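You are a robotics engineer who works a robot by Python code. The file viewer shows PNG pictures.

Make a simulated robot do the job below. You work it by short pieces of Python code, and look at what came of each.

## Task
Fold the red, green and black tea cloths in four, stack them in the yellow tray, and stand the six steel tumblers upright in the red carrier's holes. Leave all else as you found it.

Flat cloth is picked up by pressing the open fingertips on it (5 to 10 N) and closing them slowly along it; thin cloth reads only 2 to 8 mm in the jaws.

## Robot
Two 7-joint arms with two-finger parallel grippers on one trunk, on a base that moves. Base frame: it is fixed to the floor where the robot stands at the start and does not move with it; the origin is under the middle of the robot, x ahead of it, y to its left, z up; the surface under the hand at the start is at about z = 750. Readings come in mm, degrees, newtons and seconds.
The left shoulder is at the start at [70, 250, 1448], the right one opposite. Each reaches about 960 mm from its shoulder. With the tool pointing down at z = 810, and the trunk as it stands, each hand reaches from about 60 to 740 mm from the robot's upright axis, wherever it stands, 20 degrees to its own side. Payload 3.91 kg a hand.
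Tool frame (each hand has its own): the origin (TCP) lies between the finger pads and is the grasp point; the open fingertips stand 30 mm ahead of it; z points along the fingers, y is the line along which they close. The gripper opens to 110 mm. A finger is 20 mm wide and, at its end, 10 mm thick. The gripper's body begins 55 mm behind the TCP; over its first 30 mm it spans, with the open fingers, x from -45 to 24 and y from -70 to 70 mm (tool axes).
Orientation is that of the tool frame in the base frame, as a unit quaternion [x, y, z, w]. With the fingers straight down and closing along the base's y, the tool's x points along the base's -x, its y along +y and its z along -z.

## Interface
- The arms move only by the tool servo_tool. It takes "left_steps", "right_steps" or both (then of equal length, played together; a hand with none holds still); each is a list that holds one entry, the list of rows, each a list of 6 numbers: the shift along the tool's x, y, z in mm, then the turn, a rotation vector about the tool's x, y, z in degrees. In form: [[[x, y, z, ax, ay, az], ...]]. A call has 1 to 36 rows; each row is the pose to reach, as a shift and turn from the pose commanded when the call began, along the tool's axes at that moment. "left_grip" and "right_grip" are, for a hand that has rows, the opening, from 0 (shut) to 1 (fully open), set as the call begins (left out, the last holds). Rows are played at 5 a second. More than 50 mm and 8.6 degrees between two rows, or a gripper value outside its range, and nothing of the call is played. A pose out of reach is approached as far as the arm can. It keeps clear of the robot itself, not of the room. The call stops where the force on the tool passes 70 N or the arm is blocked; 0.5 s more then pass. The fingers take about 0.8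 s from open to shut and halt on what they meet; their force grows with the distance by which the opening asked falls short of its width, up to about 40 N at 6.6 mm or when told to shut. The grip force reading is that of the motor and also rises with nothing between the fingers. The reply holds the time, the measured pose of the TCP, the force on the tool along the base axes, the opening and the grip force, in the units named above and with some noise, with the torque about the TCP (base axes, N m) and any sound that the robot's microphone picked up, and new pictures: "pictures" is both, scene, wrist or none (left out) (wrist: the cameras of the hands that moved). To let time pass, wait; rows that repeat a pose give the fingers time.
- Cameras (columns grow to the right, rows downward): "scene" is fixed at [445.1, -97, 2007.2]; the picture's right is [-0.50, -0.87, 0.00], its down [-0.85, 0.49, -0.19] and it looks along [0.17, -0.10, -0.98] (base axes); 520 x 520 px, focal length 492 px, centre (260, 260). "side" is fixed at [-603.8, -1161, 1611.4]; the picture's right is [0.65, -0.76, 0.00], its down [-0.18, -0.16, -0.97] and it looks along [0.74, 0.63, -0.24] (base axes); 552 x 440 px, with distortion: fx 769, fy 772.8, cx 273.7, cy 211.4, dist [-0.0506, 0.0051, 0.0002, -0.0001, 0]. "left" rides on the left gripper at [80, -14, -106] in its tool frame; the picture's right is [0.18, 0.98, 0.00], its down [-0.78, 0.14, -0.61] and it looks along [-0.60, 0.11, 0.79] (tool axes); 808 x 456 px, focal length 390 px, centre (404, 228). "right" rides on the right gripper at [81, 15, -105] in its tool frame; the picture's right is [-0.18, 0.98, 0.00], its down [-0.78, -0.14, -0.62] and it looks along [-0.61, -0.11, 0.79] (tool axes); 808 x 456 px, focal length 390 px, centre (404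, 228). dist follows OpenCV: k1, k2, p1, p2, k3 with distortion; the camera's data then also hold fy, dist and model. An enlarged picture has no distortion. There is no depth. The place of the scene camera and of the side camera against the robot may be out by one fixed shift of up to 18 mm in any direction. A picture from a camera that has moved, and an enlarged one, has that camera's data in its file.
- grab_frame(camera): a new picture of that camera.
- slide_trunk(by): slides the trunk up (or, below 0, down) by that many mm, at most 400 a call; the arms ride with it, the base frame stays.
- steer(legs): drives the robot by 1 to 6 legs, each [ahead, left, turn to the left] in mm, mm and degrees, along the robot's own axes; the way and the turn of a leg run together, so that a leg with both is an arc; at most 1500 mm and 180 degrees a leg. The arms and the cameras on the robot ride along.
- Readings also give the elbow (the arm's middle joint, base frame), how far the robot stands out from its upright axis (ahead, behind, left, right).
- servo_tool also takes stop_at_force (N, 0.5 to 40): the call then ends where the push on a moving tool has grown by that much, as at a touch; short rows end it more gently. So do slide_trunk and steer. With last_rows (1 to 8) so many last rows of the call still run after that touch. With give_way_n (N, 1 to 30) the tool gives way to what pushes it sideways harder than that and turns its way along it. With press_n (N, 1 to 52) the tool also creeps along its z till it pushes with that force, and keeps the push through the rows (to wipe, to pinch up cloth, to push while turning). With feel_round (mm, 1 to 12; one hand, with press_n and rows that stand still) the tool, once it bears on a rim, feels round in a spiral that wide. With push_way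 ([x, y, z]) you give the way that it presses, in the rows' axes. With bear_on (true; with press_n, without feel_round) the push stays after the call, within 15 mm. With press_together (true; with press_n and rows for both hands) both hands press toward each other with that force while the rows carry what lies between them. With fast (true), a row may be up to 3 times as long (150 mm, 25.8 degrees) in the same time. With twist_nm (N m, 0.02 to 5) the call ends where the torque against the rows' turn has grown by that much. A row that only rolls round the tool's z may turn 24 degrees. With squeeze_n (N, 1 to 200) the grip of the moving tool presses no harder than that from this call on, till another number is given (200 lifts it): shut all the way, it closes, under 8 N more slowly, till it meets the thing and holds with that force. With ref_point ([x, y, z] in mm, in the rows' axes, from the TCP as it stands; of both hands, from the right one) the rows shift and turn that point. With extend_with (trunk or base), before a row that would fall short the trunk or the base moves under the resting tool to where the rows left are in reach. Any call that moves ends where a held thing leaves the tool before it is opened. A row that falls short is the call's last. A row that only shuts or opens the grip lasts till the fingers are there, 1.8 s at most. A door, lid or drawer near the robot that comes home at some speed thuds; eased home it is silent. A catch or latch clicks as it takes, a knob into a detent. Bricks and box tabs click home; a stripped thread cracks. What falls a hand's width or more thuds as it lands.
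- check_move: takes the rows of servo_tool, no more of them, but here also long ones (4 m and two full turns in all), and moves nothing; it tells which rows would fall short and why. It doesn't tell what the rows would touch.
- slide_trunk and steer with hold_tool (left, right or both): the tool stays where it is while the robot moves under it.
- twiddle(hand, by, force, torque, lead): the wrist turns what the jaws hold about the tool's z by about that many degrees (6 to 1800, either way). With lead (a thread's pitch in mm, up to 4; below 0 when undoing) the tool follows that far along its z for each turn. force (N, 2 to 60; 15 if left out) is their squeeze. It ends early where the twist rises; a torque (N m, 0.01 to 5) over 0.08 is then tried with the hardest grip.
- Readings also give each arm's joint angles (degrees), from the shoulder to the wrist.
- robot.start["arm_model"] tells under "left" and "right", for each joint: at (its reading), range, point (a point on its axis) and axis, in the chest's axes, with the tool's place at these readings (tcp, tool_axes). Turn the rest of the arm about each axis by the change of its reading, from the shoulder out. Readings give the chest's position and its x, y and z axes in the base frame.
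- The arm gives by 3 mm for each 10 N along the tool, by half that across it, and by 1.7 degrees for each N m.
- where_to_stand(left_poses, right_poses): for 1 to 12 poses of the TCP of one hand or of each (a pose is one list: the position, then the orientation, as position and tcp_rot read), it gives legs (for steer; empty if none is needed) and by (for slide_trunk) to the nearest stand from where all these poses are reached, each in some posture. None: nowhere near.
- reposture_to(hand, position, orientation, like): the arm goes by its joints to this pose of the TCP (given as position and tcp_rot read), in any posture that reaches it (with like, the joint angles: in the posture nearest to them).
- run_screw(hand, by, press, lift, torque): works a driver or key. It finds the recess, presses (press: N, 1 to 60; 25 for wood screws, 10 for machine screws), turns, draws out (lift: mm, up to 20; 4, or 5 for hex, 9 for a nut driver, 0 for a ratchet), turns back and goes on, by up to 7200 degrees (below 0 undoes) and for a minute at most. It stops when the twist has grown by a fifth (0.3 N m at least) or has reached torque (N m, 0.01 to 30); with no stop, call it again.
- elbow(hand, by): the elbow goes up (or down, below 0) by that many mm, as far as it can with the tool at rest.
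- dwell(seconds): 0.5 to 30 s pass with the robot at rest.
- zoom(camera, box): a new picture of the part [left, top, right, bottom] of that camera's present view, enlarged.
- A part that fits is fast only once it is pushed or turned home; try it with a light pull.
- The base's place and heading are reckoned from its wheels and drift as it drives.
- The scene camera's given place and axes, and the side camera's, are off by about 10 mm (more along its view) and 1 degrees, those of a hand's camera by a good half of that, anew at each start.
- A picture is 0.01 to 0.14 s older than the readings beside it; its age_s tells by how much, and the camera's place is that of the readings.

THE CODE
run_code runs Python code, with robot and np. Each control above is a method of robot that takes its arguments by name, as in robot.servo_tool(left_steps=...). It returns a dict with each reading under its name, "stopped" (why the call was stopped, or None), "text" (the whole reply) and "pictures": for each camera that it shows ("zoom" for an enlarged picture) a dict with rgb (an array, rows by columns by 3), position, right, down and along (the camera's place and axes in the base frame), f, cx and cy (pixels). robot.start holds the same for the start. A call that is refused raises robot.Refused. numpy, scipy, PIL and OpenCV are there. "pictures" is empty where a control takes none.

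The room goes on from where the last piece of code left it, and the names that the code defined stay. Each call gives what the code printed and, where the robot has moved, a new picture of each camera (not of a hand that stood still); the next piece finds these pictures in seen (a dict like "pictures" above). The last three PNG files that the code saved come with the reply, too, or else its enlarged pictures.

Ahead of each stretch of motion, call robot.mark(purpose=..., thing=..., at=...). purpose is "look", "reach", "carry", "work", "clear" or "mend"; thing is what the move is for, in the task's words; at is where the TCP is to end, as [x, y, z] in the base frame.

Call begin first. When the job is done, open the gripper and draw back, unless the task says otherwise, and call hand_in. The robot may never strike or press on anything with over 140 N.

Request:
begin()

```text
The code runs in /workdir/runs/start0.
time_s: 0.0
left_position: [339.3, 62.6, 997.9]
left_tcp_rot: [0.001, 1.0, 0.003, -0.001]
left_wrist_force: [0.0, 0.0, 0.0]
left_moment: [0.0, 0.0, 0.0]
left_width: 110.2
left_gripper_force: 0.0
left_joint angles: [-8.2, -3.2, -29.9, 120.7, -7.7, -115.1, 26.0]
left_elbow: [30.0, 217.0, 1051.0]
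right_position: [372.4, -337.0, 1352.0]
right_tcp_rot: [0.0, 1.0, -0.001, -0.005]
right_wrist_force: [0.0, 0.0, 0.0]
right_moment: [0.0, 0.0, 0.0]
right_width: 110.2
right_gripper_force: 0.1
right_joint angles: [-9.6, 122.2, 15.3, 135.9, -64.0, 70.9, -131.6]
right_elbow: [125.0, -586.1, 1659.0]
trunk travel left (down, up): [-883.0, 57.0]
robot x, y, heading: [-1.1, 3.4, 0.1]
stands out: [430.0, 290.0, 310.0, 680.0]
chest position: [2.7, -2.0, 1447.4]
chest axes: [[1.0, 0.0, -0.0018], [0.0, 1.0, 0.0015], [0.0018, -0.0015, 1.0]]
at 0 s; pictures: scene, right, left, side
```

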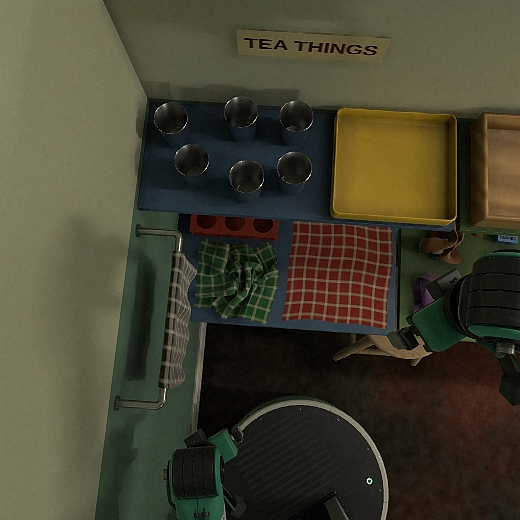

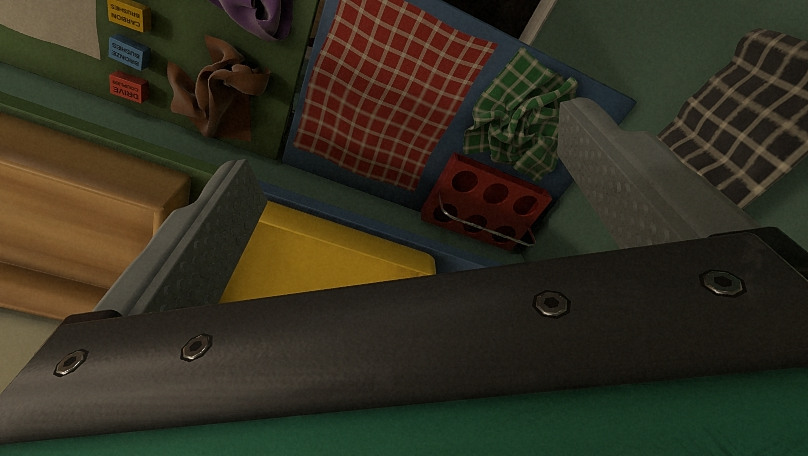

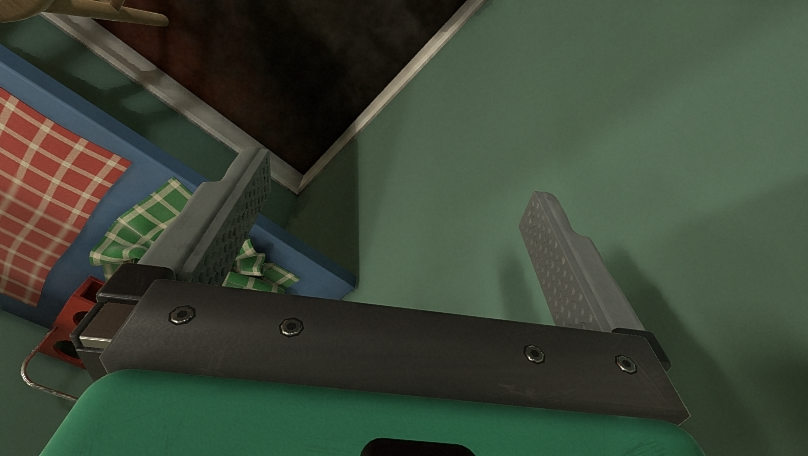

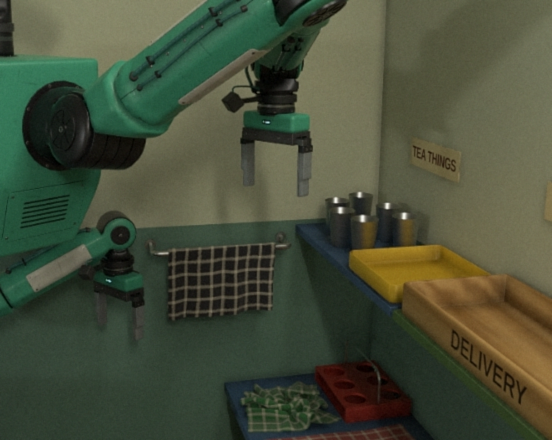

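```python
import json, numpy as np
from PIL import Image
print(robot.start.keys())
for k,v in robot.start.items():
    if k not in('pictures','text'): print(k, v)
for c,p in robot.start['pictures'].items():
    print(c,{k:(v if k!='rgb' else v.shape) for k,v in p.items()})
z=robot.zoom(camera='scene',box=[120,80,330,290])
print(z['pictures'].keys(), {k:(v if k!='rgb' else v.shape) for k,v in z['pictures']['zoom'].items()})
z2=robot.zoom(camera='scene',box=[100,200,420,520])
z3=robot.zoom(camera='side',box=[130,170,552,440])
```

```text
dict_keys(['stopped', 'text', 'time_s', 'left_position', 'left_tcp_rot', 'left_wrist_force', 'left_moment', 'left_width', 'left_gripper_force', 'left_joint angles', 'left_elbow', 'right_position', 'right_tcp_rot', 'right_wrist_force', 'right_moment', 'right_width', 'right_gripper_force', 'right_joint angles', 'right_elbow', 'trunk travel left (down, up)', 'robot x, y, heading', 'stands out', 'chest position', 'chest axes', 'pictures', 'arm_model'])
stopped None
time_s 0.0
left_position [339.3, 62.6, 997.9]
left_tcp_rot [0.001, 1.0, 0.003, -0.001]
left_wrist_force [0.0, 0.0, 0.0]
left_moment [0.0, 0.0, 0.0]
left_width 110.2
left_gripper_force 0.0
left_joint angles [-8.2, -3.2, -29.9, 120.7, -7.7, -115.1, 26.0]
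left_elbow [30.0, 217.0, 1051.0]
right_position [372.4, -337.0, 1352.0]
right_tcp_rot [0.0, 1.0, -0.001, -0.005]
right_wrist_force [0.0, 0.0, 0.0]
right_moment [0.0, 0.0, 0.0]
right_width 110.2
right_gripper_force 0.1
right_joint angles [-9.6, 122.2, 15.3, 135.9, -64.0, 70.9, -131.6]
right_elbow [125.0, -586.1, 1659.0]
trunk travel left (down, up) [-883.0, 57.0]
robot x, y, heading [-1.1, 3.4, 0.1]
stands out [430.0, 290.0, 310.0, 680.0]
chest position [2.7, -2.0, 1447.4]
chest axes [[1.0, 0.0, -0.0018], [0.0, 1.0, 0.0015], [0.0018, -0.0015, 1.0]]
arm_model {'left': {'at': [-8.21, -3.24, -29.93, 120.68, -7.73, -115.06, 26.0], 'range': [[-66.0, 170.0], [-23.0, 147.0], [-147.0, 147.0], [2.0, 144.0], [-164.0, 164.0], [-115.0, 115.0], [-172.0, 172.0]], 'point': [[67.4, 176.5, 0.2], [67.4, 252.1, 0.1], [50.5, 245.2, -118.5], [28.3, 219.0, -397.1], [131.0, 165.6, -364.9], [335.6, 65.3, -258.2], [335.6, 65.3, -313.2]], 'axis': [[0.0, -1.0, 0.0015], [0.99, -0.0002, -0.1409], [0.1407, 0.058, 0.9883], [-0.4871, -0.865, 0.1201], [-0.8131, 0.399, -0.4239], [-0.4398, -0.8981, -0.0018], [-0.001, -0.0015, 1.0]], 'slides': [False, False, False, False, False, False, False], 'tcp': [335.8, 65.5, -448.2], 'tool_axes': [[-1.0, 0.0016, -0.001], [0.0016, 1.0, 0.0015], [0.001, 0.0015, -1.0]]}, 'right': {'at': [-9.55, 122.2, 15.32, 135.87, -63.97, 70.9, -131.61], 'range': [[-66.0, 170.0], [-23.0, 147.0], [-147.0, 147.0], [2.0, 144.0], [-164.0, 164.0], [-115.0, 115.0], [-172.0, 172.0]], 'point': [[67.4, -172.3, 0.7], [67.4, -247.9, 0.8], [77.9, -349.3, 64.0], [122.1, -583.2, 212.8], [211.6, -509.5, 181.4], [368.9, -332.1, 97.1], [368.4, -332.4, 42.1]], 'axis': [[0.0, -1.0, 0.0015], [-0.9864, 0.0002, 0.1642], [0.0875, -0.8454, 0.5269], [-0.1266, 0.5152, 0.8477], [0.6252, 0.7049, -0.335], [-0.7476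, 0.6642, 0.0024], [-0.0073, -0.0047, -1.0]], 'slides': [False, False, False, False, False, False, False], 'tcp': [367.5, -333.0, -92.9], 'tool_axes': [[-1.0, 0.0002, 0.0073], [0.0002, 1.0, -0.0047], [-0.0073, -0.0047, -1.0]]}}
scene {'position': array([ 445.1,  -97. , 2007.2]), 'right': array([-0.5016, -0.8651,  0.    ]), 'down': array([-0.8488,  0.4922, -0.193 ]), 'along': array([ 0.167 , -0.0968, -0.9812]), 'f': 492.3, 'cx': 260.0, 'cy': 260.0, 'age_s': 0.051, 'rgb': (520, 520, 3)}
right {'position': array([ 292.3, -322.6, 1458.5]), 'right': array([ 0.1784,  0.984 , -0.0039]), 'down': array([ 0.7829, -0.1395,  0.6063]), 'along': array([ 0.596 , -0.1113, -0.7952]), 'f': 390.1, 'cx': 404.0, 'cy': 228.0, 'age_s': 0.051, 'rgb': (456, 808, 3)}
left {'position': array([ 259.5,   48.9, 1105.1]), 'right': array([-0.1762,  0.9844,  0.0047]), 'down': array([0.778 , 0.1363, 0.6133]), 'along': array([ 0.603 ,  0.1117, -0.7899]), 'f': 390.1, 'cx': 404.0, 'cy': 228.0, 'age_s': 0.021, 'rgb': (456, 808, 3)}
side {'position': array([ -603.8, -1161. ,  1611.4]), 'right': array([ 0.6518, -0.7584,  0.    ]), 'down': array([-0.1833, -0.1576, -0.9703]), 'along': array([ 0.7359,  0.6325, -0.2417]), 'f': 769.0, 'cx': 273.7, 'cy': 211.4, 'fy': 772.8, 'dist': array([-0.0506,  0.0051,  0.0002, -0.0001,  0.    ]), 'model': 'radial', 'age_s': 0.02, 'rgb': (440, 552, 3)}
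dict_keys(['zoom']) {'position': array([ 445.1,  -97. , 2007.2]), 'right': array([-0.5016, -0.8651,  0.    ]), 'down': array([-0.8488,  0.4922, -0.193 ]), 'along': array([ 0.167 , -0.0968, -0.9812]), 'f': 1218.9, 'cx': 346.7, 'cy': 445.7, 'age_s': 0.051, 'rgb': (520, 520, 3)}
at 0 s; pictures: 002_zoom.png, 003_zoom.png, 004_zoom.png
```

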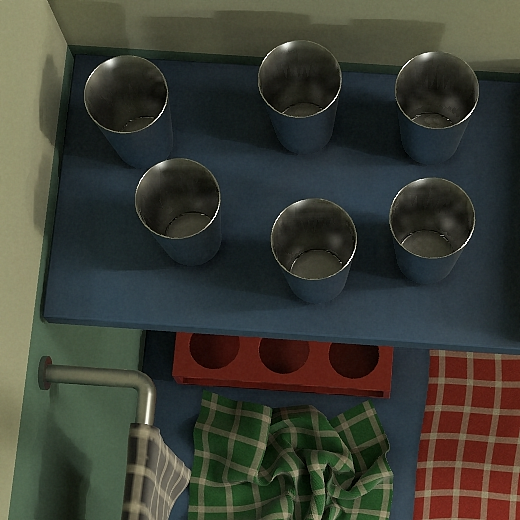

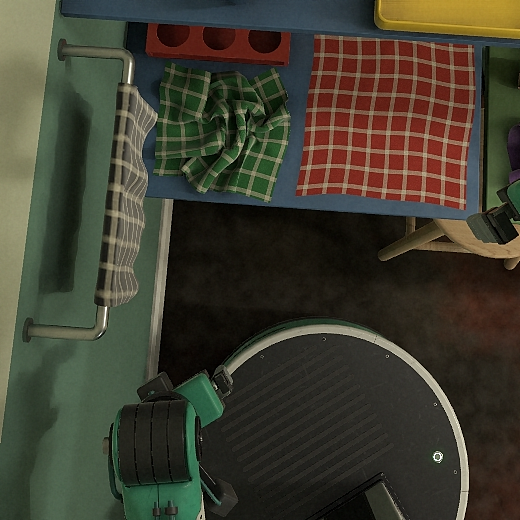

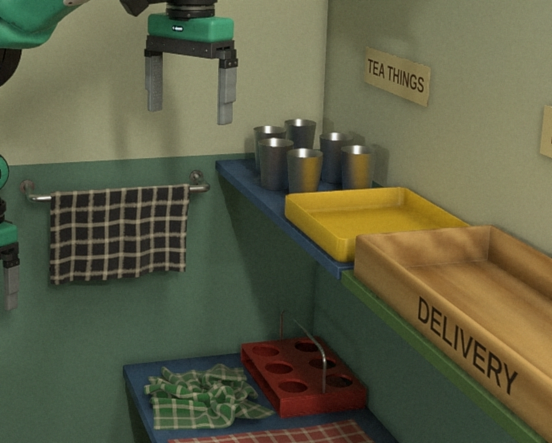

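```python
import os, cv2
from scipy.spatial.transform import Rotation as R
np.set_printoptions(precision=1,suppress=True)
print(os.getcwd(), os.listdir('.'))
S0=robot.start['pictures']
def ray(p,u,v):
    if 'dist' in p and p.get('dist') is not None:
        K=np.array([[p['f'],0,p['cx']],[0,p.get('fy',p['f']),p['cy']],[0,0,1]])
        x,y=cv2.undistortPoints(np.array([[[u,v]]],float),K,np.array(p['dist'],float))[0,0]
    else:
        x,y=(u-p['cx'])/p['f'],(v-p['cy'])/p.get('fy',p['f'])
    d=np.array(p['right'])*x+np.array(p['down'])*y+np.array(p['along'])
    return np.array(p['position'],float),d/np.linalg.norm(d)
def onz(p,u,v,z):
    o,d=ray(p,u,v); return o+d*(z-o[2])/d[2]
def proj(p,X):
    X=np.array(X,float); q=X-np.array(p['position'])
    zc=q@np.array(p['along']); x=q@np.array(p['right'])/zc; y=q@np.array(p['down'])/zc
    if 'dist' in p and p.get('dist') is not None:
        k1,k2,p1,p2,k3=p['dist']; r2=x*x+y*y; s=1+k1*r2+k2*r2*r2+k3*r2**3
        x,y=x*s+2*p1*x*y+p2*(r2+2*x*x),y*s+p1*(r2+2*y*y)+2*p2*x*y
    return np.stack([p['cx']+p['f']*x,p['cy']+p.get('fy',p['f'])*y],-1)
def tri(*obs):
    A=np.zeros((3,3));b=np.zeros(3);rs=[]
    for p,u,v in obs:
        o,d=ray(p,u,v);M=np.eye(3)-np.outer(d,d);A+=M;b+=M@o;rs.append((o,M))
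    X=np.linalg.solve(A,b)
    return X,[round(float(np.linalg.norm(M@(X-o))),1) for o,M in rs]
def Z(cam,box):
    return robot.zoom(camera=cam,box=box)['pictures']['zoom']
zs1=Z('side',[290,170,430,280])
zs2=Z('side',[215,335,425,440])
zs3=Z('side',[135,215,305,335])
```

```text
/workdir/runs/start0 ['now.json', '.link', '.new', '.mark', '.shown', 'printed.txt', 'pics']
at 0 s; pictures: 005_zoom.png, 006_zoom.png, 007_zoom.png
```

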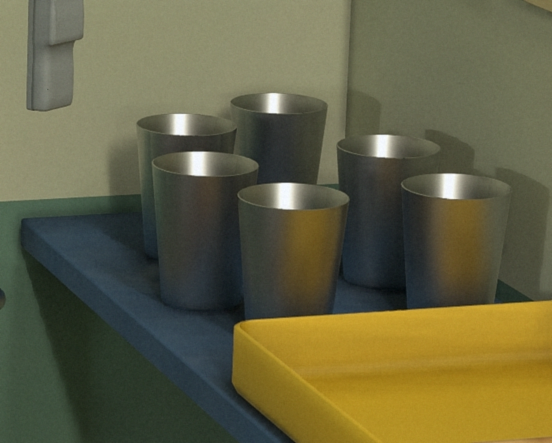

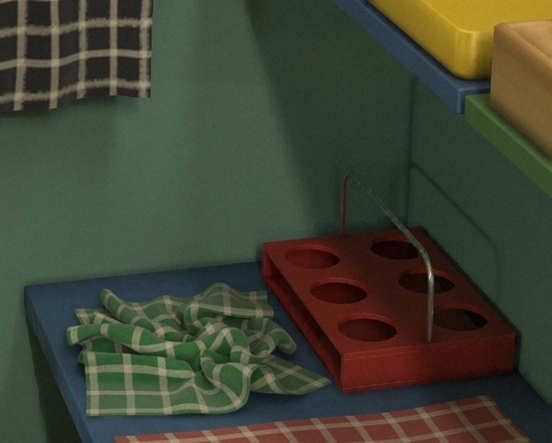

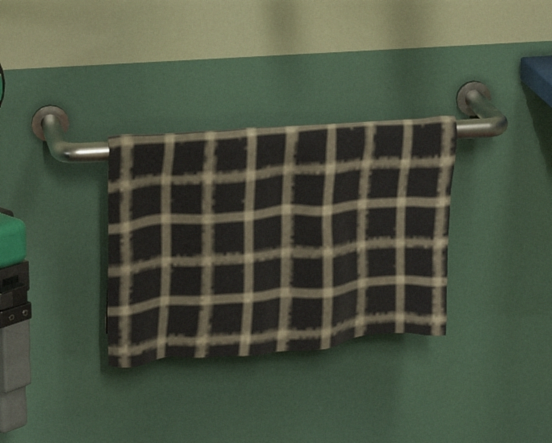

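```python
zr1=Z('right',[400,130,600,270])
zr2=Z('right',[260,0,660,226])
zl1=Z('left',[0,200,300,420])
```

```text
at 0 s; pictures: 008_zoom.png, 009_zoom.png, 010_zoom.png
```

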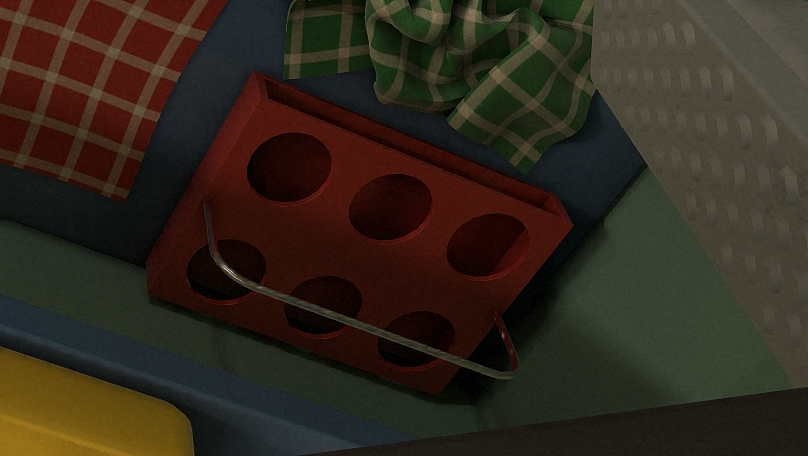

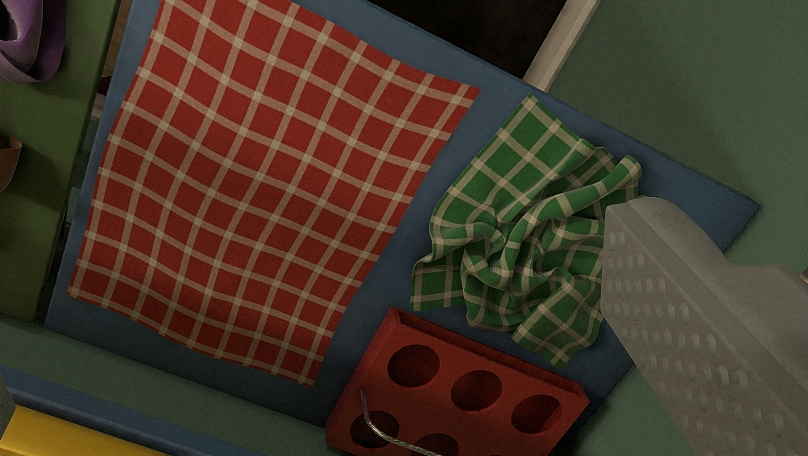

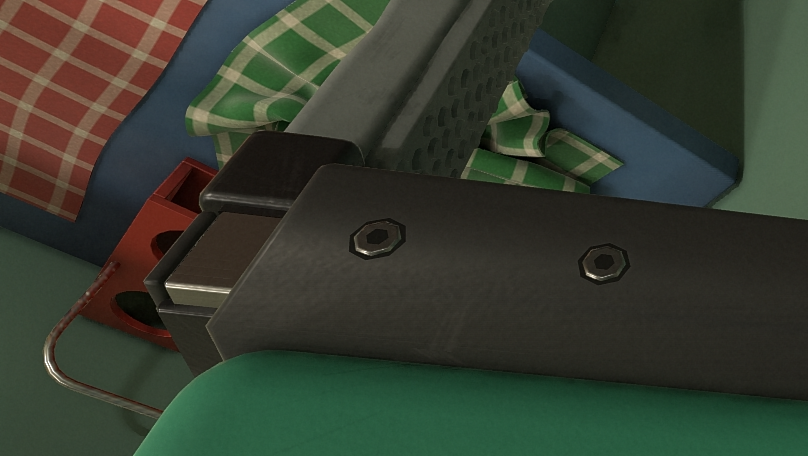

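```python
zA=z['pictures']['zoom']; zB=z2['pictures']['zoom']; zC=z3['pictures']['zoom']
P={}
P['red_nl']=tri((zB,296,195),(zr2,480,88),(S0['left'],132,165))
P['red_fl']=tri((zr2,313,385),(zl1,76,221),(zs2,489,395))
P['tab_fl']=tri((zr2,762,205),(zs2,25,287),(zl1,738,182))
P['car_fr']=tri((zr1,269,98),(zs2,341,353),(zA,392,392))
P['car_fl']=tri((zr1,573,225),(zs2,263,243),(zA,173,377))
P['car_br']=tri((zr1,147,290),(zs2,516,333))
P['car_bl']=tri((zr1,441,394),(zs2,419,227))
P['shelf_fl']=tri((zA,44,317),(zs1,22,219))
P['rail_f']=tri((zA,45,373),(zs3,472,97))
P['rail_n']=tri((zB,27,329),(zs3,50,123))
P['blk_f']=tri((zB,128,85),(zs3,455,120))
P['blk_n']=tri((zB,103,305),(zs3,109,140))
P['t1']=tri((zA,127,94),(zs1,279,104))
P['t4']=tri((zA,178,198),(zs1,186,124))
P['t5']=tri((zA,314,239),(zs1,205,164))
P['t6']=tri((zA,432,219),(zs1,293,196))
P['t2']=tri((zA,300,79),(zs1,388,147))
P['t3']=tri((zA,437,91),(zs1,456,187))
P['h1']=tri((zr1,289,167),(zs2,367,327))
P['h2']=tri((zr1,391,207),(zs2,338,291))
P['h3']=tri((zr1,488,245),(zs2,312,257))
P['h4']=tri((zr1,226,270),(zs2,459,317))
P['h5']=tri((zr1,324,306),(zs2,427,281))
P['h6']=tri((zr1,416,340),(zs2,398,247))
P['hand_r']=tri((zr1,222,270),(zs2,429,262))
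P['hand_l']=tri((zr1,513,374),(zs2,347,177))
for k,v in P.items(): print(k,v)
```

```text
red_nl (array([ 488.8, -192.4,  744.3]), [7.8, 19.0, 11.7])
red_fl (array([ 743.7, -375.8,  744.9]), [11.3, 10.5, 1.0])
tab_fl (array([617.6,  50.1, 757.7]), [8.2, 3.6, 10.0])
car_fr (array([ 668. , -282.8,  780.4]), [9.9, 6.0, 11.8])
car_fl (array([798.7, -96.8, 774.1]), [11.6, 6.0, 10.0])
car_br (array([ 778.6, -377.5,  789.2]), [1.8, 1.8])
car_bl (array([ 910.6, -190.2,  782.8]), [4.0, 4.0])
shelf_fl (array([ 790.1,  -35.4, 1133.7]), [2.1, 2.1])
rail_f (array([ 760.8,  -13.2, 1105.6]), [2.9, 2.9])
rail_n (array([ 502.1,  162.3, 1108.9]), [2.0, 2.0])
blk_f (array([ 684.1,  -60.8, 1113.8]), [1.8, 1.8])
blk_n (array([ 482.7,   77.6, 1117.5]), [2.1, 2.1])
t1 (array([ 874.5, -165.9, 1211.4]), [3.2, 3.2])
t4 (array([ 787.6, -159.9, 1213.3]), [2.8, 2.8])
t5 (array([ 714.4, -226.2, 1213.9]), [2.8, 2.8])
t6 (array([ 686. , -303.3, 1214.5]), [2.9, 2.9])
t2 (array([ 822.4, -276.2, 1212.2]), [3.9, 3.9])
t3 (array([ 765.7, -354.8, 1213.1]), [3.9, 3.9])
h1 (array([ 699.9, -278.6,  792.7]), [1.4, 1.4])
h2 (array([ 740.5, -219. ,  791.3]), [1.6, 1.6])
h3 (array([ 780.9, -160. ,  790.6]), [2.2, 2.2])
h4 (array([ 771.7, -325. ,  789.2]), [1.8, 1.8])
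h5 (array([ 812.9, -265. ,  788.2]), [2.1, 2.1])
h6 (array([ 852.3, -206.6,  788.8]), [2.6, 2.6])
hand_r (array([ 719.1, -326.6,  861.2]), [1.0, 1.0])
hand_l (array([ 837.6, -158.3,  850.7]), [1.6, 1.6])
at 0 s; pictures: none, as the robot has not moved
```

```python
TH=np.radians(-34.3)
def setroom(th):
    global TH,Uv,Vv,RM
    TH=th; Uv=np.array([np.cos(TH),np.sin(TH),0]); Vv=np.array([-np.sin(TH),np.cos(TH),0]); RM=np.array([Uv,Vv,[0,0,1]])
setroom(TH)
def toR(X): return np.array(X,float)@RM.T
def toB(X): return np.array(X,float)@RM
def rect(p,z,u0,u1,v0,v1,s=2,gain=1.6,grid=50):
    # picture: up = +U, left = +V
    us=np.arange(u1,u0,-1/s); vs=np.arange(v1,v0,-1/s)
    VV,UU=np.meshgrid(vs,us)
    X=toB(np.stack([UU,VV,np.full_like(UU,z)],-1))
    px=proj(p,X).astype(np.float32)
    im=cv2.remap(np.ascontiguousarray(p['rgb']),px[...,0]-0.5,px[...,1]-0.5,cv2.INTER_CUBIC)
    im=np.clip(255*(im/255.)**(1/gain),0,255).astype(np.uint8)
    if grid:
        for u in range(int(np.ceil(u0/grid))*grid,int(u1),grid):
            y=int((u1-u)*s); cv2.line(im,(0,y),(12,y),(255,255,0),1); cv2.putText(im,str(u),(14,y+4),0,0.4,(255,255,0),1)
            for v in range(int(np.ceil(v0/grid))*grid,int(v1),grid):
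                x=int((v1-v)*s); cv2.drawMarker(im,(x,y),(0,255,255),0,7,1)
        for v in range(int(np.ceil(v0/grid))*grid,int(v1),grid):
            x=int((v1-v)*s); cv2.line(im,(x,0),(x,12),(255,255,0),1); cv2.putText(im,str(v),(x-12,24),0,0.4,(255,255,0),1)
    return im
def save(im,n): Image.fromarray(im).save(n)
zt=Z('scene',[170,150,420,400])
save(rect(zt,750,440,900,-230,430,s=1.6),'a.png')
save(rect(zr2,750,440,900,-230,430,s=1.6),'b.png')
save(rect(S0['left'],750,440,900,-230,430,s=1.6),'c.png')
for k,v in P.items(): print(k,toR(v[0]))
```

```text
red_nl [512.2 116.5 744.3]
red_fl [826.2 108.6 744.9]
tab_fl [482.  389.4 757.7]
car_fr [711.3 142.8 780.4]
car_fl [714.4 370.2 774.1]
car_br [855.9 127.  789.2]
car_bl [859.5 356.  782.8]
shelf_fl [ 672.6  416.  1133.7]
rail_f [ 635.9  417.8 1105.6]
rail_n [ 323.3  417.  1108.9]
blk_f [ 599.4  335.3 1113.8]
blk_n [ 355.   336.1 1117.5]
t1 [ 815.9  355.8 1211.4]
t4 [ 740.8  311.8 1213.3]
t5 [ 717.6  215.7 1213.9]
t6 [ 737.7  136.  1214.5]
t2 [ 835.1  235.3 1212.2]
t3 [ 832.5  138.5 1213.1]
h1 [735.2 164.2 792.7]
h2 [735.2 236.4 791.3]
h3 [735.3 307.9 790.6]
h4 [820.7 166.4 789.2]
h5 [820.8 239.2 788.2]
h6 [820.5 309.6 788.8]
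hand_r [778.1 135.4 861.2]
hand_l [781.1 341.2 850.7]
at 0 s; pictures: a.png, b.png, c.png
```

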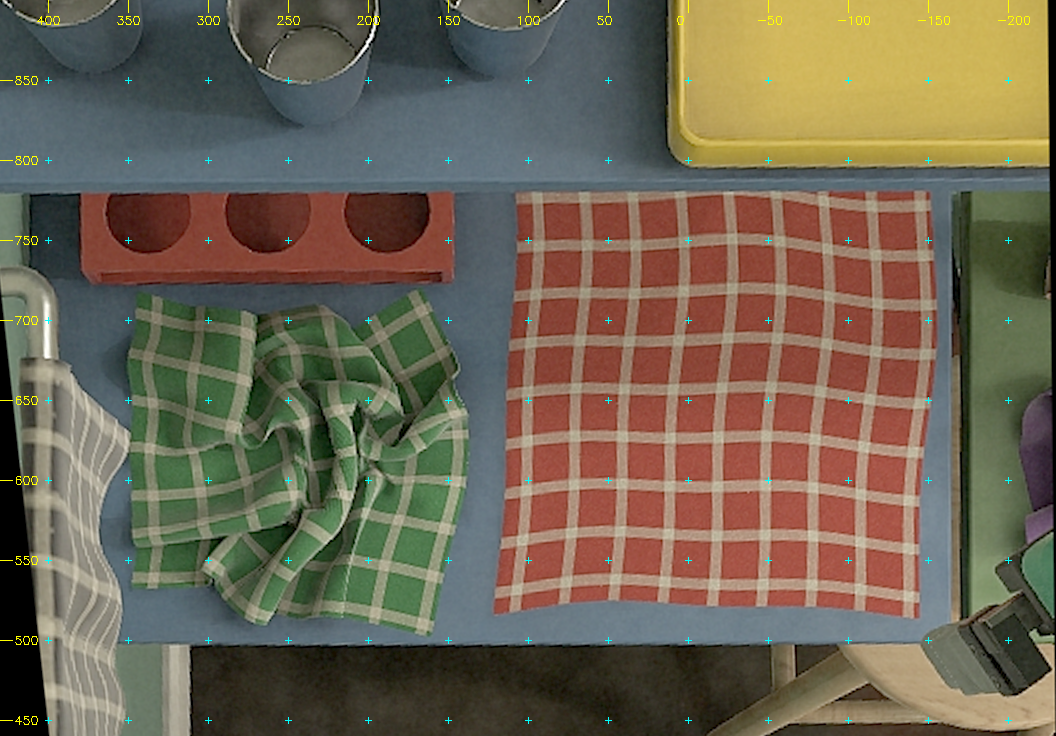

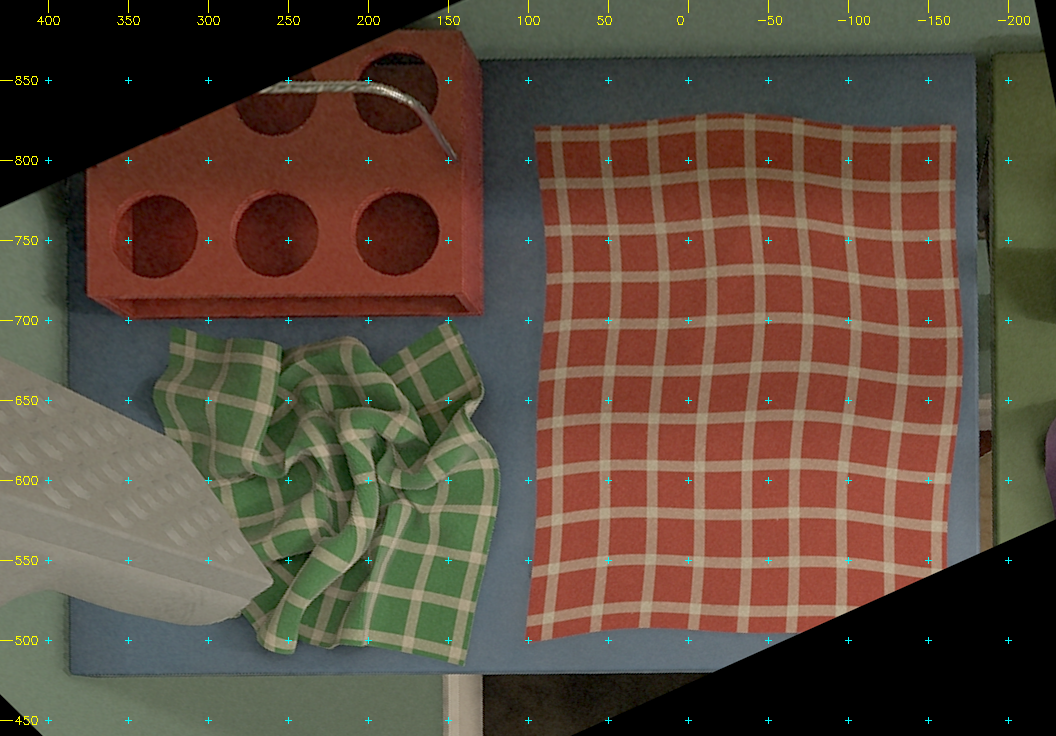

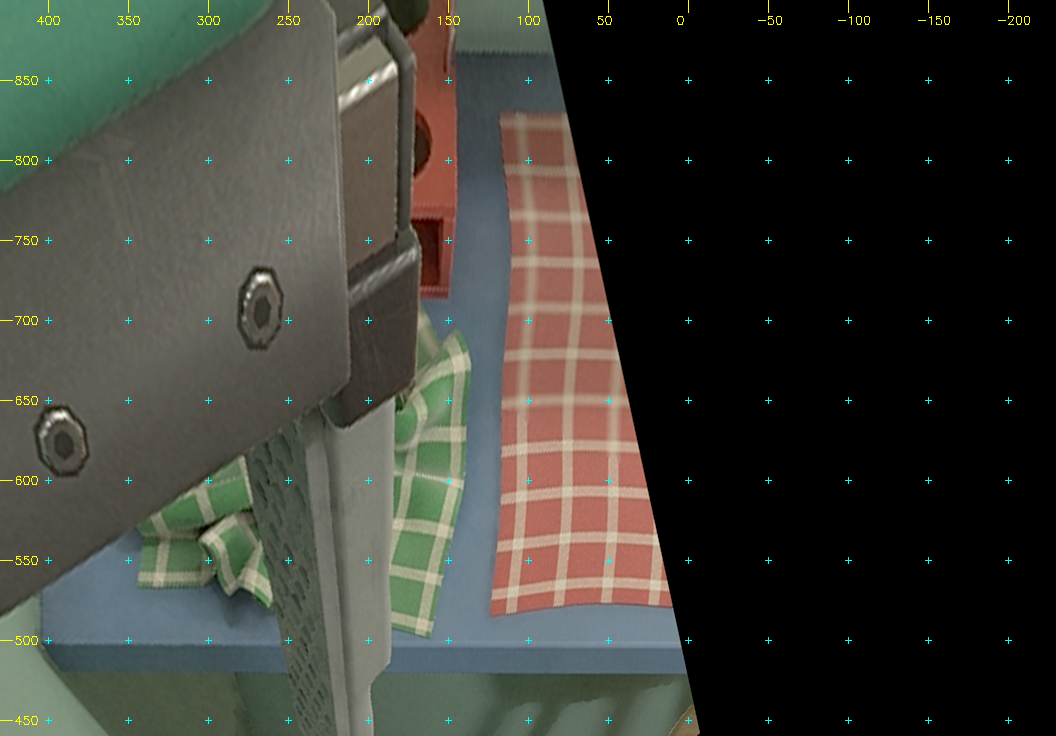

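```python
a1=Z('side',[190,0,370,210])
a2=Z('side',[0,190,200,360])
a3=Z('scene',[95,210,235,430])
```

```text
at 0 s; pictures: 012_zoom.png, 013_zoom.png, 014_zoom.png
```

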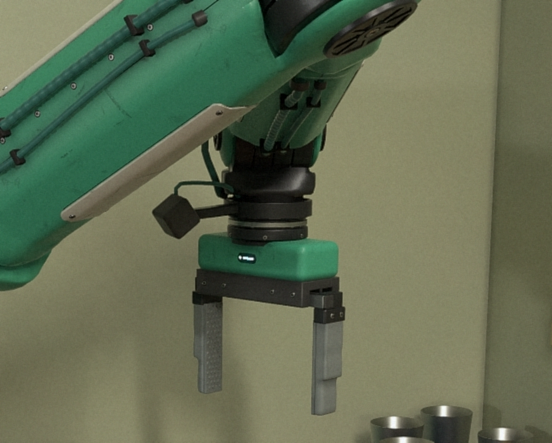

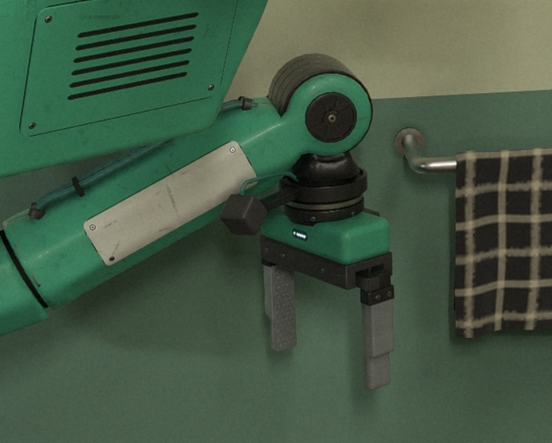

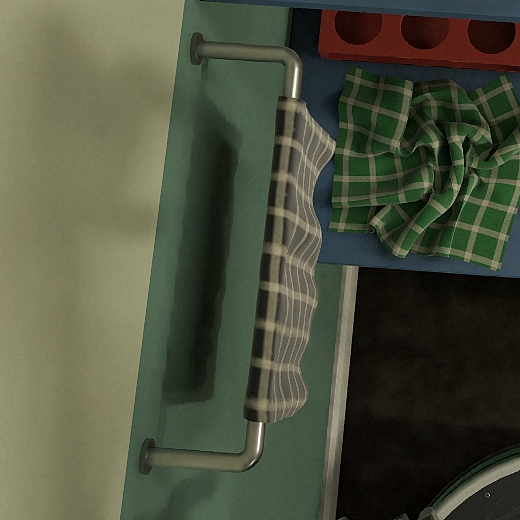

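```python
AM=robot.start['arm_model']
def fk(hand,q,chest=None,axes=None):
    m=AM[hand]; Rr=np.eye(3); t=np.zeros(3); pts=[];axs=[]
    for i in range(7):
        p=Rr@np.array(m['point'][i])+t; a=Rr@np.array(m['axis'][i]); a=a/np.linalg.norm(a)
        pts.append(p);axs.append(a)
        Q=R.from_rotvec(a*np.radians(q[i]-m['at'][i])).as_matrix()
        Rr=Q@Rr; t=Q@(t-p)+p
    tcp=Rr@np.array(m['tcp'])+t; T=Rr@np.array(m['tool_axes']).T
    pts=np.array(pts);axs=np.array(axs)
    if chest is not None:
        A=np.array(axes).T
        return A@tcp+chest, A@T, pts@A.T+chest, axs@A.T
    return tcp,T,pts,axs
st=robot.start
for h in('left','right'):
    tcp,T,pts,axs=fk(h,st[h+'_joint angles'],np.array(st['chest position']),st['chest axes'])
    print(h,tcp,st[h+'_position']); print(pts, np.linalg.norm(np.diff(pts,axis=0),axis=1))
    print(fk(h,[0]*7)[2], fk(h,[0]*7)[0]); print(fk(h,[0]*7)[3].round(2).tolist(), fk(h,[0]*7)[1].round(2).tolist())
print('stool foot',toR(onz(zB,381,257,0)))
for zz in (200,300):
    print('base rim',zz,[toR(onz(zB,u,v,zz)) for u,v in((225,360),(310,319),(400,345),(467,470))])
print('tray',[toR(tri((S0['scene'],a,b),(zC,c,d))[0]) for a,b,c,d in((331,216,285,198),(456,224,349,238),(336,109,402,187))])
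print('shelf',toR(tri((zA,44,317),(zs1,22,219))[0]), [toR(onz(zs1,22,v,zz)) for v,zz in((219,1134),(249,1110),(249,1115))])
b1=Z('scene',[320,95,480,240]); b2=Z('side',[335,230,505,330]); b3=Z('scene',[185,230,290,335])
```

```text
left [337.7  64.6 998.7] [339.3, 62.6, 997.9]
[[  70.1  174.5 1447.7]
 [  70.1  250.1 1447.8]
 [  53.   243.5 1329.2]
 [  30.4  217.9 1050.5]
 [ 133.1  164.5 1082.5]
 [ 337.9   64.  1188.7]
 [ 337.8   64.1 1133.7]] [ 75.6 120.  280.7 120.1 251.6  55. ]
[[  67.4  176.5    0.2]
 [  67.4  252.1    0.1]
 [  67.6  252.  -119.9]
 [  88.1  251.5 -399.9]
 [  68.2  251.3 -518.4]
 [  68.8  251.1 -770. ]
 [  68.8  250.9 -825. ]] [  69.1  250.7 -960. ]
[[0.0, -1.0, 0.0], [1.0, 0.0, 0.0], [-0.0, 0.0, 1.0], [-0.0, -1.0, 0.0], [-0.0, 0.0, 1.0], [-0.0, -1.0, 0.0], [-0.0, 0.0, 1.0]] [[-1.0, 0.0, 0.0], [0.0, 1.0, -0.0], [-0.0, -0.0, -1.0]]
right [ 369.8 -334.9 1352.9] [372.4, -337.0, 1352.0]
[[  70.1 -174.3 1447.7]
 [  70.1 -249.9 1447.7]
 [  80.8 -351.4 1510.7]
 [ 125.4 -585.5 1659.1]
 [ 214.7 -511.8 1627.5]
 [ 371.7 -334.2 1542.9]
 [ 371.1 -334.4 1487.9]] [ 75.6 119.9 280.7 120.1 251.6  55. ]
[[  67.4 -172.3    0.7]
 [  67.4 -247.9    0.8]
 [  67.6 -248.1 -119.1]
 [  88.  -248.5 -399.1]
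 [  68.1 -248.7 -517.6]
 [  68.6 -249.1 -769.2]
 [  68.8 -249.3 -824.2]] [  69.1 -249.4 -959.2]
[[0.0, -1.0, 0.0], [-1.0, -0.0, -0.0], [0.0, -0.0, -1.0], [0.0, -1.0, 0.0], [0.0, -0.0, -1.0], [0.0, -1.0, 0.0], [0.0, -0.0, -1.0]] [[-1.0, -0.0, 0.0], [-0.0, 1.0, -0.0], [-0.0, -0.0, -1.0]]
stool foot [ 439.  -126.6    0. ]
base rim 200 [array([194.3, 229.9, 200. ]), array([293.3,  51.8, 200. ]), array([ 253.1, -146.3,  200. ]), array([  10.2, -297.3,  200. ])]
base rim 300 [array([206.9, 226.7, 300. ]), array([300.4,  58.4, 300. ]), array([ 262.5, -128.8,  300. ]), array([  33. , -271.4,  300. ])]
tray [array([ 675.6,   63.2, 1165.2]), array([ 678.7, -156.3, 1173.8]), array([ 875.6,   65.1, 1168.8])]
shelf [ 672.6  416.  1133.7] [array([ 669.8,  413.7, 1134. ]), array([ 675. ,  430.7, 1110. ]), array([ 669.8,  413.5, 1115. ])]
at 0 s; pictures: 015_zoom.png, 016_zoom.png, 017_zoom.png
```

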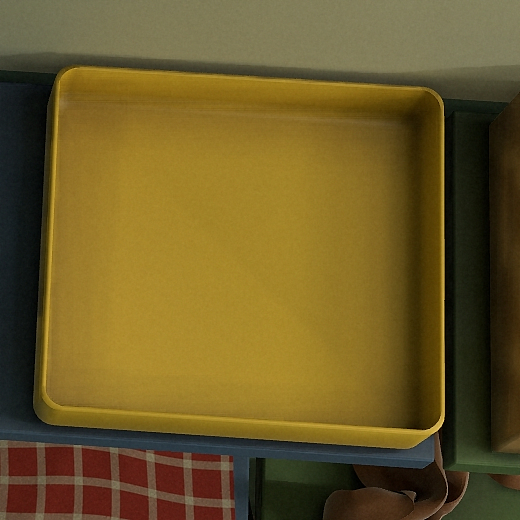

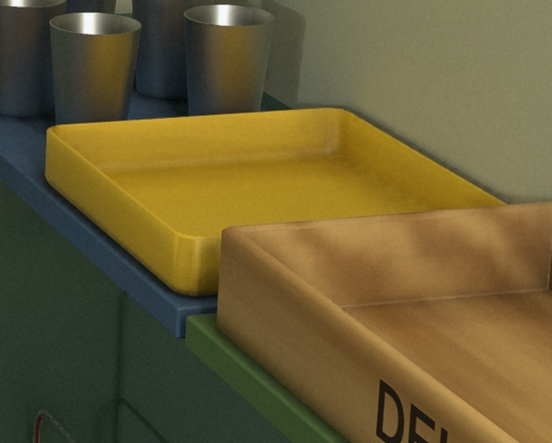

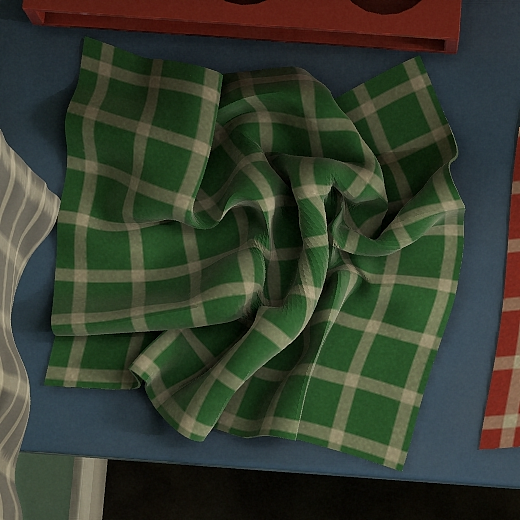

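```python
from scipy.optimize import least_squares
from scipy.spatial.transform import Slerp
LIM=np.array(AM['left']['range'])
def Rz(a): return R.from_euler('z',a,degrees=True).as_matrix()
def Rx(a): return R.from_euler('x',a,degrees=True).as_matrix()
def Ry(a): return R.from_euler('y',a,degrees=True).as_matrix()
DOWN=np.diag([-1.,1,-1])   # room frame: camera side toward robot, closing along V
def ori(yaw=0,tilt=0,pitch=0,pyaw=0):
    # tool down, yawed by yaw; tilt>0 leans the wrist to the camera side; pitch>0 leans the wrist toward -U; pyaw turns all
    return Rz(pyaw)@Ry(-pitch)@Rz(yaw)@DOWN@Ry(-tilt)
print(ori(0,30)[:,2].round(2).tolist(), ori(0,0,30)[:,2].round(2).tolist(), ori(-90,20).round(2).tolist())
# everything in the room frame; stand=(U0,V0,heading,chest z)
def chestR(stand):
    A=Rz(stand[2]); return np.array([stand[0],stand[1],stand[3]]),A.T
def fkR(hand,q,stand):
    c,A=chestR(stand); return fk(hand,q,c,A)
def ik(hand,p,T,q0,stand,it=60,pull=None):
    q=np.array(q0,float)
    for i in range(it):
        tcp,Tt,pts,axs=fkR(hand,q,stand)
        e=np.r_[p-tcp,R.from_matrix(T@Tt.T).as_rotvec()*200]
        if np.linalg.norm(e)<0.3 and (pull is None or i>25): break
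        J=np.vstack([np.cross(axs,tcp-pts).T,axs.T*200])
        e2=e*min(1,60/np.linalg.norm(e))
        W=np.ones(7)
        for rep in range(3):
            Jw=J*W; Ji=Jw.T@np.linalg.inv(Jw@Jw.T+25*np.eye(6))
            dq=W*(Ji@e2)
            if pull is not None: dq+=W*((np.eye(7)-Ji@Jw)@np.radians(np.array(pull)-q))*0.2
            qn=q+np.degrees(dq); bad=(qn<LIM[:,0]+1)|(qn>LIM[:,1]-1)
            if not (bad&(W>0)).any(): break
            W[bad]=0
        q=np.clip(qn,LIM[:,0]+1,LIM[:,1]-1)
    return q,np.linalg.norm(e)
BOX={'shelf':((670,-165,1112),(880,420,1134)),'shelfR':((672,-900,1105),(880,-165,1128)),'crate':((672,-600,1128),(880,-178,1195)),
 'table':((495,-900,725),(880,420,750)),'back':((875,-900,0),(1000,500,2200)),'lwall':((-900,416,0),(900,600,2200)),
 'rail':((315,326,1098),(645,420,1122)),'black':((350,315,950),(605,350,1122)),'tumblers':((685,100,1134),(872,392,1216)),
 'carrier':((712,138,750),(868,375,792)),'handle':((772,138,750),(790,365,870)),
 'trayF':((674,-160,1134),(681,66,1171)),'trayL':((674,59,1134),(876,66,1171)),'trayR':((674,-160,1134),(876,-153,1171))}
def tool_pts(w=40):
    L=[]
    for s in(-1,1):
        for zz in(25,5,-15,-35,-50):
            for x in(-5,5): L.append((x,s*(w/2+5),zz,5 if zz>0 else 7))
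    for zz in(-63,-80,-97):
        for y in(-60,-30,0,30,60):
            for x in(-35,-10,15): L.append((x,y,zz,10))
    L+= [(0,0,-125,38),(0,0,-155,34),(83,14,-108,22),(83,-14,-108,22)]
    return np.array(L,float)
def spheres(hand,q,stand,w=40):
    tcp,T,pts,axs=fkR(hand,q,stand); L=tool_pts(w)
    S=[np.c_[L[:,:3]@T.T+tcp,L[:,3]]]; n=['finger']*20+['body']*45+['flange']*2+['cam']*2
    for a,b,r0,r1,nm in((pts[5],pts[3],45,58,'fore'),(pts[3],pts[1],62,68,'upper')):
        t=np.linspace(0,1,9)[:,None]; S.append(np.c_[a+(b-a)*t,r0+(r1-r0)*t]); n+=[nm]*9
    return np.vstack(S),n
def clear(hand,q,stand,skip=(),w=40):
    S,n=spheres(hand,q,stand,w); out=[]
    for k,(lo,hi) in BOX.items():
        if k in skip: continue
        d=np.linalg.norm(np.maximum(np.maximum(np.array(lo)-S[:,:3],S[:,:3]-np.array(hi)),0),axis=1)-S[:,3]
        if k=='table': d[:20]=999
        i=d.argmin(); out.append((round(float(d[i])),k,n[i]))
    return sorted(out)[:2]
def between(ql,qr,stand,w=20):
    A,n=spheres('left',ql,stand,w);B,m=spheres('right',qr,stand,w)
    D=np.linalg.norm(A[:,None,:3]-B[None,:,:3],axis=2)-A[:,None,3]-B[None,:,3]
    i,j=np.unravel_index(D.argmin(),D.shape); return round(float(D[i,j])),n[i],m[j]
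def pair(c,d,pyaw=0,pitch=0,lean=0):
    # c: middle between the fingertips; d: their distance; cameras outward
    out={}
    for h,s in(('left',1),('right',-1)):
        T=ori(-90*s,lean,pitch,pyaw); tip=np.array(c,float)+Rz(pyaw)@np.array([0,s*d/2,0])
        out[h]=(tip-30*T[:,2],T)
    return out
seq=[('pinch',pair((673,-20,750),236,0,0,10)),('up',pair((560,-20,900),236,0,10,10)),('front',pair((465,-20,860),236,0,10,10)),('lay',pair((665,-20,770),236,0,50,10)),
('pinch2',pair((595,-20,750),125,-90,0,15)),('up2',pair((540,-20,920),125,-60,10,15)),('high',pair((560,-45,1290),125,0,45,15)),('tray',pair((840,-45,1160),125,0,55,15))]
for stand in [(80,-15,0,1300),(80,-15,0,1400)]:
  print(stand)
  q={'left':[20,20,-20,80,0,-90,0],'right':[20,20,-20,80,0,-90,0]}; ref=dict(q)
  for nm,pp in seq:
    s=nm
    for h in q:
        q[h],e=ik(h,*pp[h],q[h],stand,200,pull=ref[h]); s+=f"\n   {h} {q[h].round()} e{e:.0f} el{fkR(h,q[h],stand)[2][3].round()} {clear(h,q[h],stand)}"
    print(s,between(q['left'],q['right'],stand))
```

```text
[0.5, 0.0, -0.87] [0.5, 0.0, -0.87] [[-0.0, 1.0, 0.0], [0.94, 0.0, -0.34], [-0.34, 0.0, -0.94]]
(80, -15, 0, 1300)
pinch
   left [ 27.  11. -33.  76.  32. -90. -62.] e0 el[343. 304. 957.] [(-49, 'black', 'upper'), (3, 'rail', 'upper')]
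   right [ 27.  12. -32.  77.  33. -90. -62.] e0 el[ 340. -339.  958.] [(79, 'table', 'body'), (93, 'shelfR', 'fore')] (179, 'body', 'body')
up
   left [  21.   23.  -37.  118.   34. -103.  -42.] e0 el[295. 385. 959.] [(-55, 'black', 'fore'), (-31, 'lwall', 'upper')]
   right [  20.   25.  -36.  119.   35. -103.  -43.] e0 el[ 290. -422.  962.] [(93, 'shelf', 'body'), (93, 'shelfR', 'body')] (179, 'body', 'body')
front
   left [ 10.  30. -43. 128.  28. -98. -35.] e0 el[225. 422. 954.] [(-62, 'lwall', 'upper'), (-9, 'black', 'fore')]
   right [  9.  31. -42. 129.  29. -97. -36.] e0 el[ 219. -461.  960.] [(193, 'shelf', 'body'), (193, 'shelfR', 'body')] (179, 'body', 'body')
lay
   left [ 15.  28. -53.  98.  -9. -48. -28.] e0 el[256. 412. 956.] [(-58, 'lwall', 'upper'), (-40, 'black', 'fore')]
   right [ 15.  30. -52.  99.  -9. -47. -28.] e0 el[ 252. -448.  961.] [(21, 'table', 'body'), (192, 'back', 'finger')] (179, 'body', 'body')
pinch2
   left [  41.   -3.  -46.   53.   35.  -98. -142.] e0 el[ 418.  198. 1008.] [(43, 'black', 'upper'), (49, 'rail', 'upper')]
   right [ -0.  -6. -32.  99. -13. -89.  31.] e0 el[ 164. -213.  904.] [(76, 'table', 'body'), (194, 'carrier', 'body')] (47, 'fore', 'fore')
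up2
   left [  35.   13.  -41.   98.   52. -108.  -98.] e0 el[384. 314. 986.] [(-61, 'black', 'upper'), (-19, 'rail', 'upper')]
   right [  -2.  -10.  -34.  126.  -21. -113.  -10.] e0 el[ 152. -182.  909.] [(163, 'shelf', 'body'), (175, 'trayF', 'body')] (85, 'body', 'body')
high
   left [  80.   22.  -53.  134.   56. -112.   -7.] e0 el[ 521.  372. 1249.] [(-18, 'lwall', 'upper'), (65, 'rail', 'upper')]
   right [  31.  -19.  -17.  143.  -10. -113.  -84.] e77 el[ 360. -127.  990.] [(115, 'trayF', 'finger'), (127, 'trayR', 'finger')] (82, 'body', 'body')
tray
   left [ 52.  12. -39.  96.  19. -77. -52.] e0 el[ 469.  309. 1073.] [(-56, 'black', 'upper'), (-36, 'rail', 'upper')]
   right [ 50.  19. -35. 100.  25. -76. -55.] e0 el[ 452. -381. 1069.] [(-7, 'trayR', 'body'), (-4, 'crate', 'cam')] (85, 'body', 'body')
(80, -15, 0, 1400)
pinch
   left [ 26.   7. -32.  59.  29. -76. -68.] e0 el[ 339.  274. 1050.] [(-20, 'black', 'upper'), (-6, 'rail', 'upper')]
   right [ 26.   8. -31.  60.  29. -76. -69.] e0 el[ 337. -308. 1051.] [(79, 'table', 'body'), (88, 'shelfR', 'fore')] (179, 'body', 'body')
up
   left [ 15.  24. -41. 109.  29. -89. -45.] e0 el[ 260.  389. 1047.] [(-35, 'lwall', 'upper'), (-32, 'black', 'fore')]
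   right [ 15.  26. -40. 109.  30. -88. -46.] e0 el[ 255. -425. 1051.] [(93, 'shelf', 'body'), (93, 'shelfR', 'body')] (179, 'body', 'body')
front
   left [  5.  30. -47. 116.  23. -83. -38.] e0 el[ 195.  424. 1049.] [(-62, 'lwall', 'upper'), (-1, 'rail', 'fore')]
   right [  5.  32. -46. 117.  24. -82. -39.] e0 el[ 191. -461. 1056.] [(193, 'shelf', 'body'), (193, 'shelfR', 'body')] (179, 'body', 'body')
lay
   left [ 14.  23. -54.  81. -20. -35. -20.] e0 el[ 248.  377. 1038.] [(-24, 'black', 'fore'), (-23, 'lwall', 'upper')]
   right [ 13.  24. -53.  81. -19. -34. -20.] e0 el[ 245. -412. 1042.] [(21, 'table', 'body'), (192, 'back', 'finger')] (179, 'body', 'body')
pinch2
   left [  42.  -13.  -35.   25.   22.  -81. -154.] e0 el[ 418.  134. 1124.] [(61, 'shelf', 'fore'), (76, 'table', 'body')]
   right [ -1.  -6. -31.  84. -13. -74.  32.] e0 el[ 161. -212. 1004.] [(76, 'table', 'body'), (194, 'carrier', 'body')] (47, 'fore', 'fore')
up2
   left [  29.   13.  -44.   90.   47.  -97. -105.] e0 el[ 353.  316. 1066.] [(-62, 'black', 'upper'), (-43, 'rail', 'upper')]
   right [   1.    6.  -42.  117.   -8. -101.   10.] e0 el[ 170. -292. 1002.] [(163, 'shelf', 'body'), (175, 'trayF', 'body')] (85, 'body', 'body')
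high
   left [  58.   20.  -52.  139.   35. -113.  -17.] e0 el[ 479.  357. 1211.] [(-3, 'lwall', 'upper'), (27, 'black', 'upper')]
   right [  22.  -12.  -18.  142.   -4. -112.  -79.] e41 el[ 313. -173. 1048.] [(132, 'trayF', 'finger'), (139, 'crate', 'finger')] (80, 'body', 'body')
tray
   left [ 45.  14. -44.  94.  15. -66. -49.] e0 el[ 434.  323. 1134.] [(-50, 'black', 'upper'), (-50, 'rail', 'upper')]
   right [ 43.  21. -40.  97.  21. -65. -53.] e0 el[ 416. -396. 1135.] [(-7, 'trayR', 'body'), (-4, 'crate', 'cam')] (85, 'body', 'body')
at 0 s; pictures: none, as the robot has not moved
```

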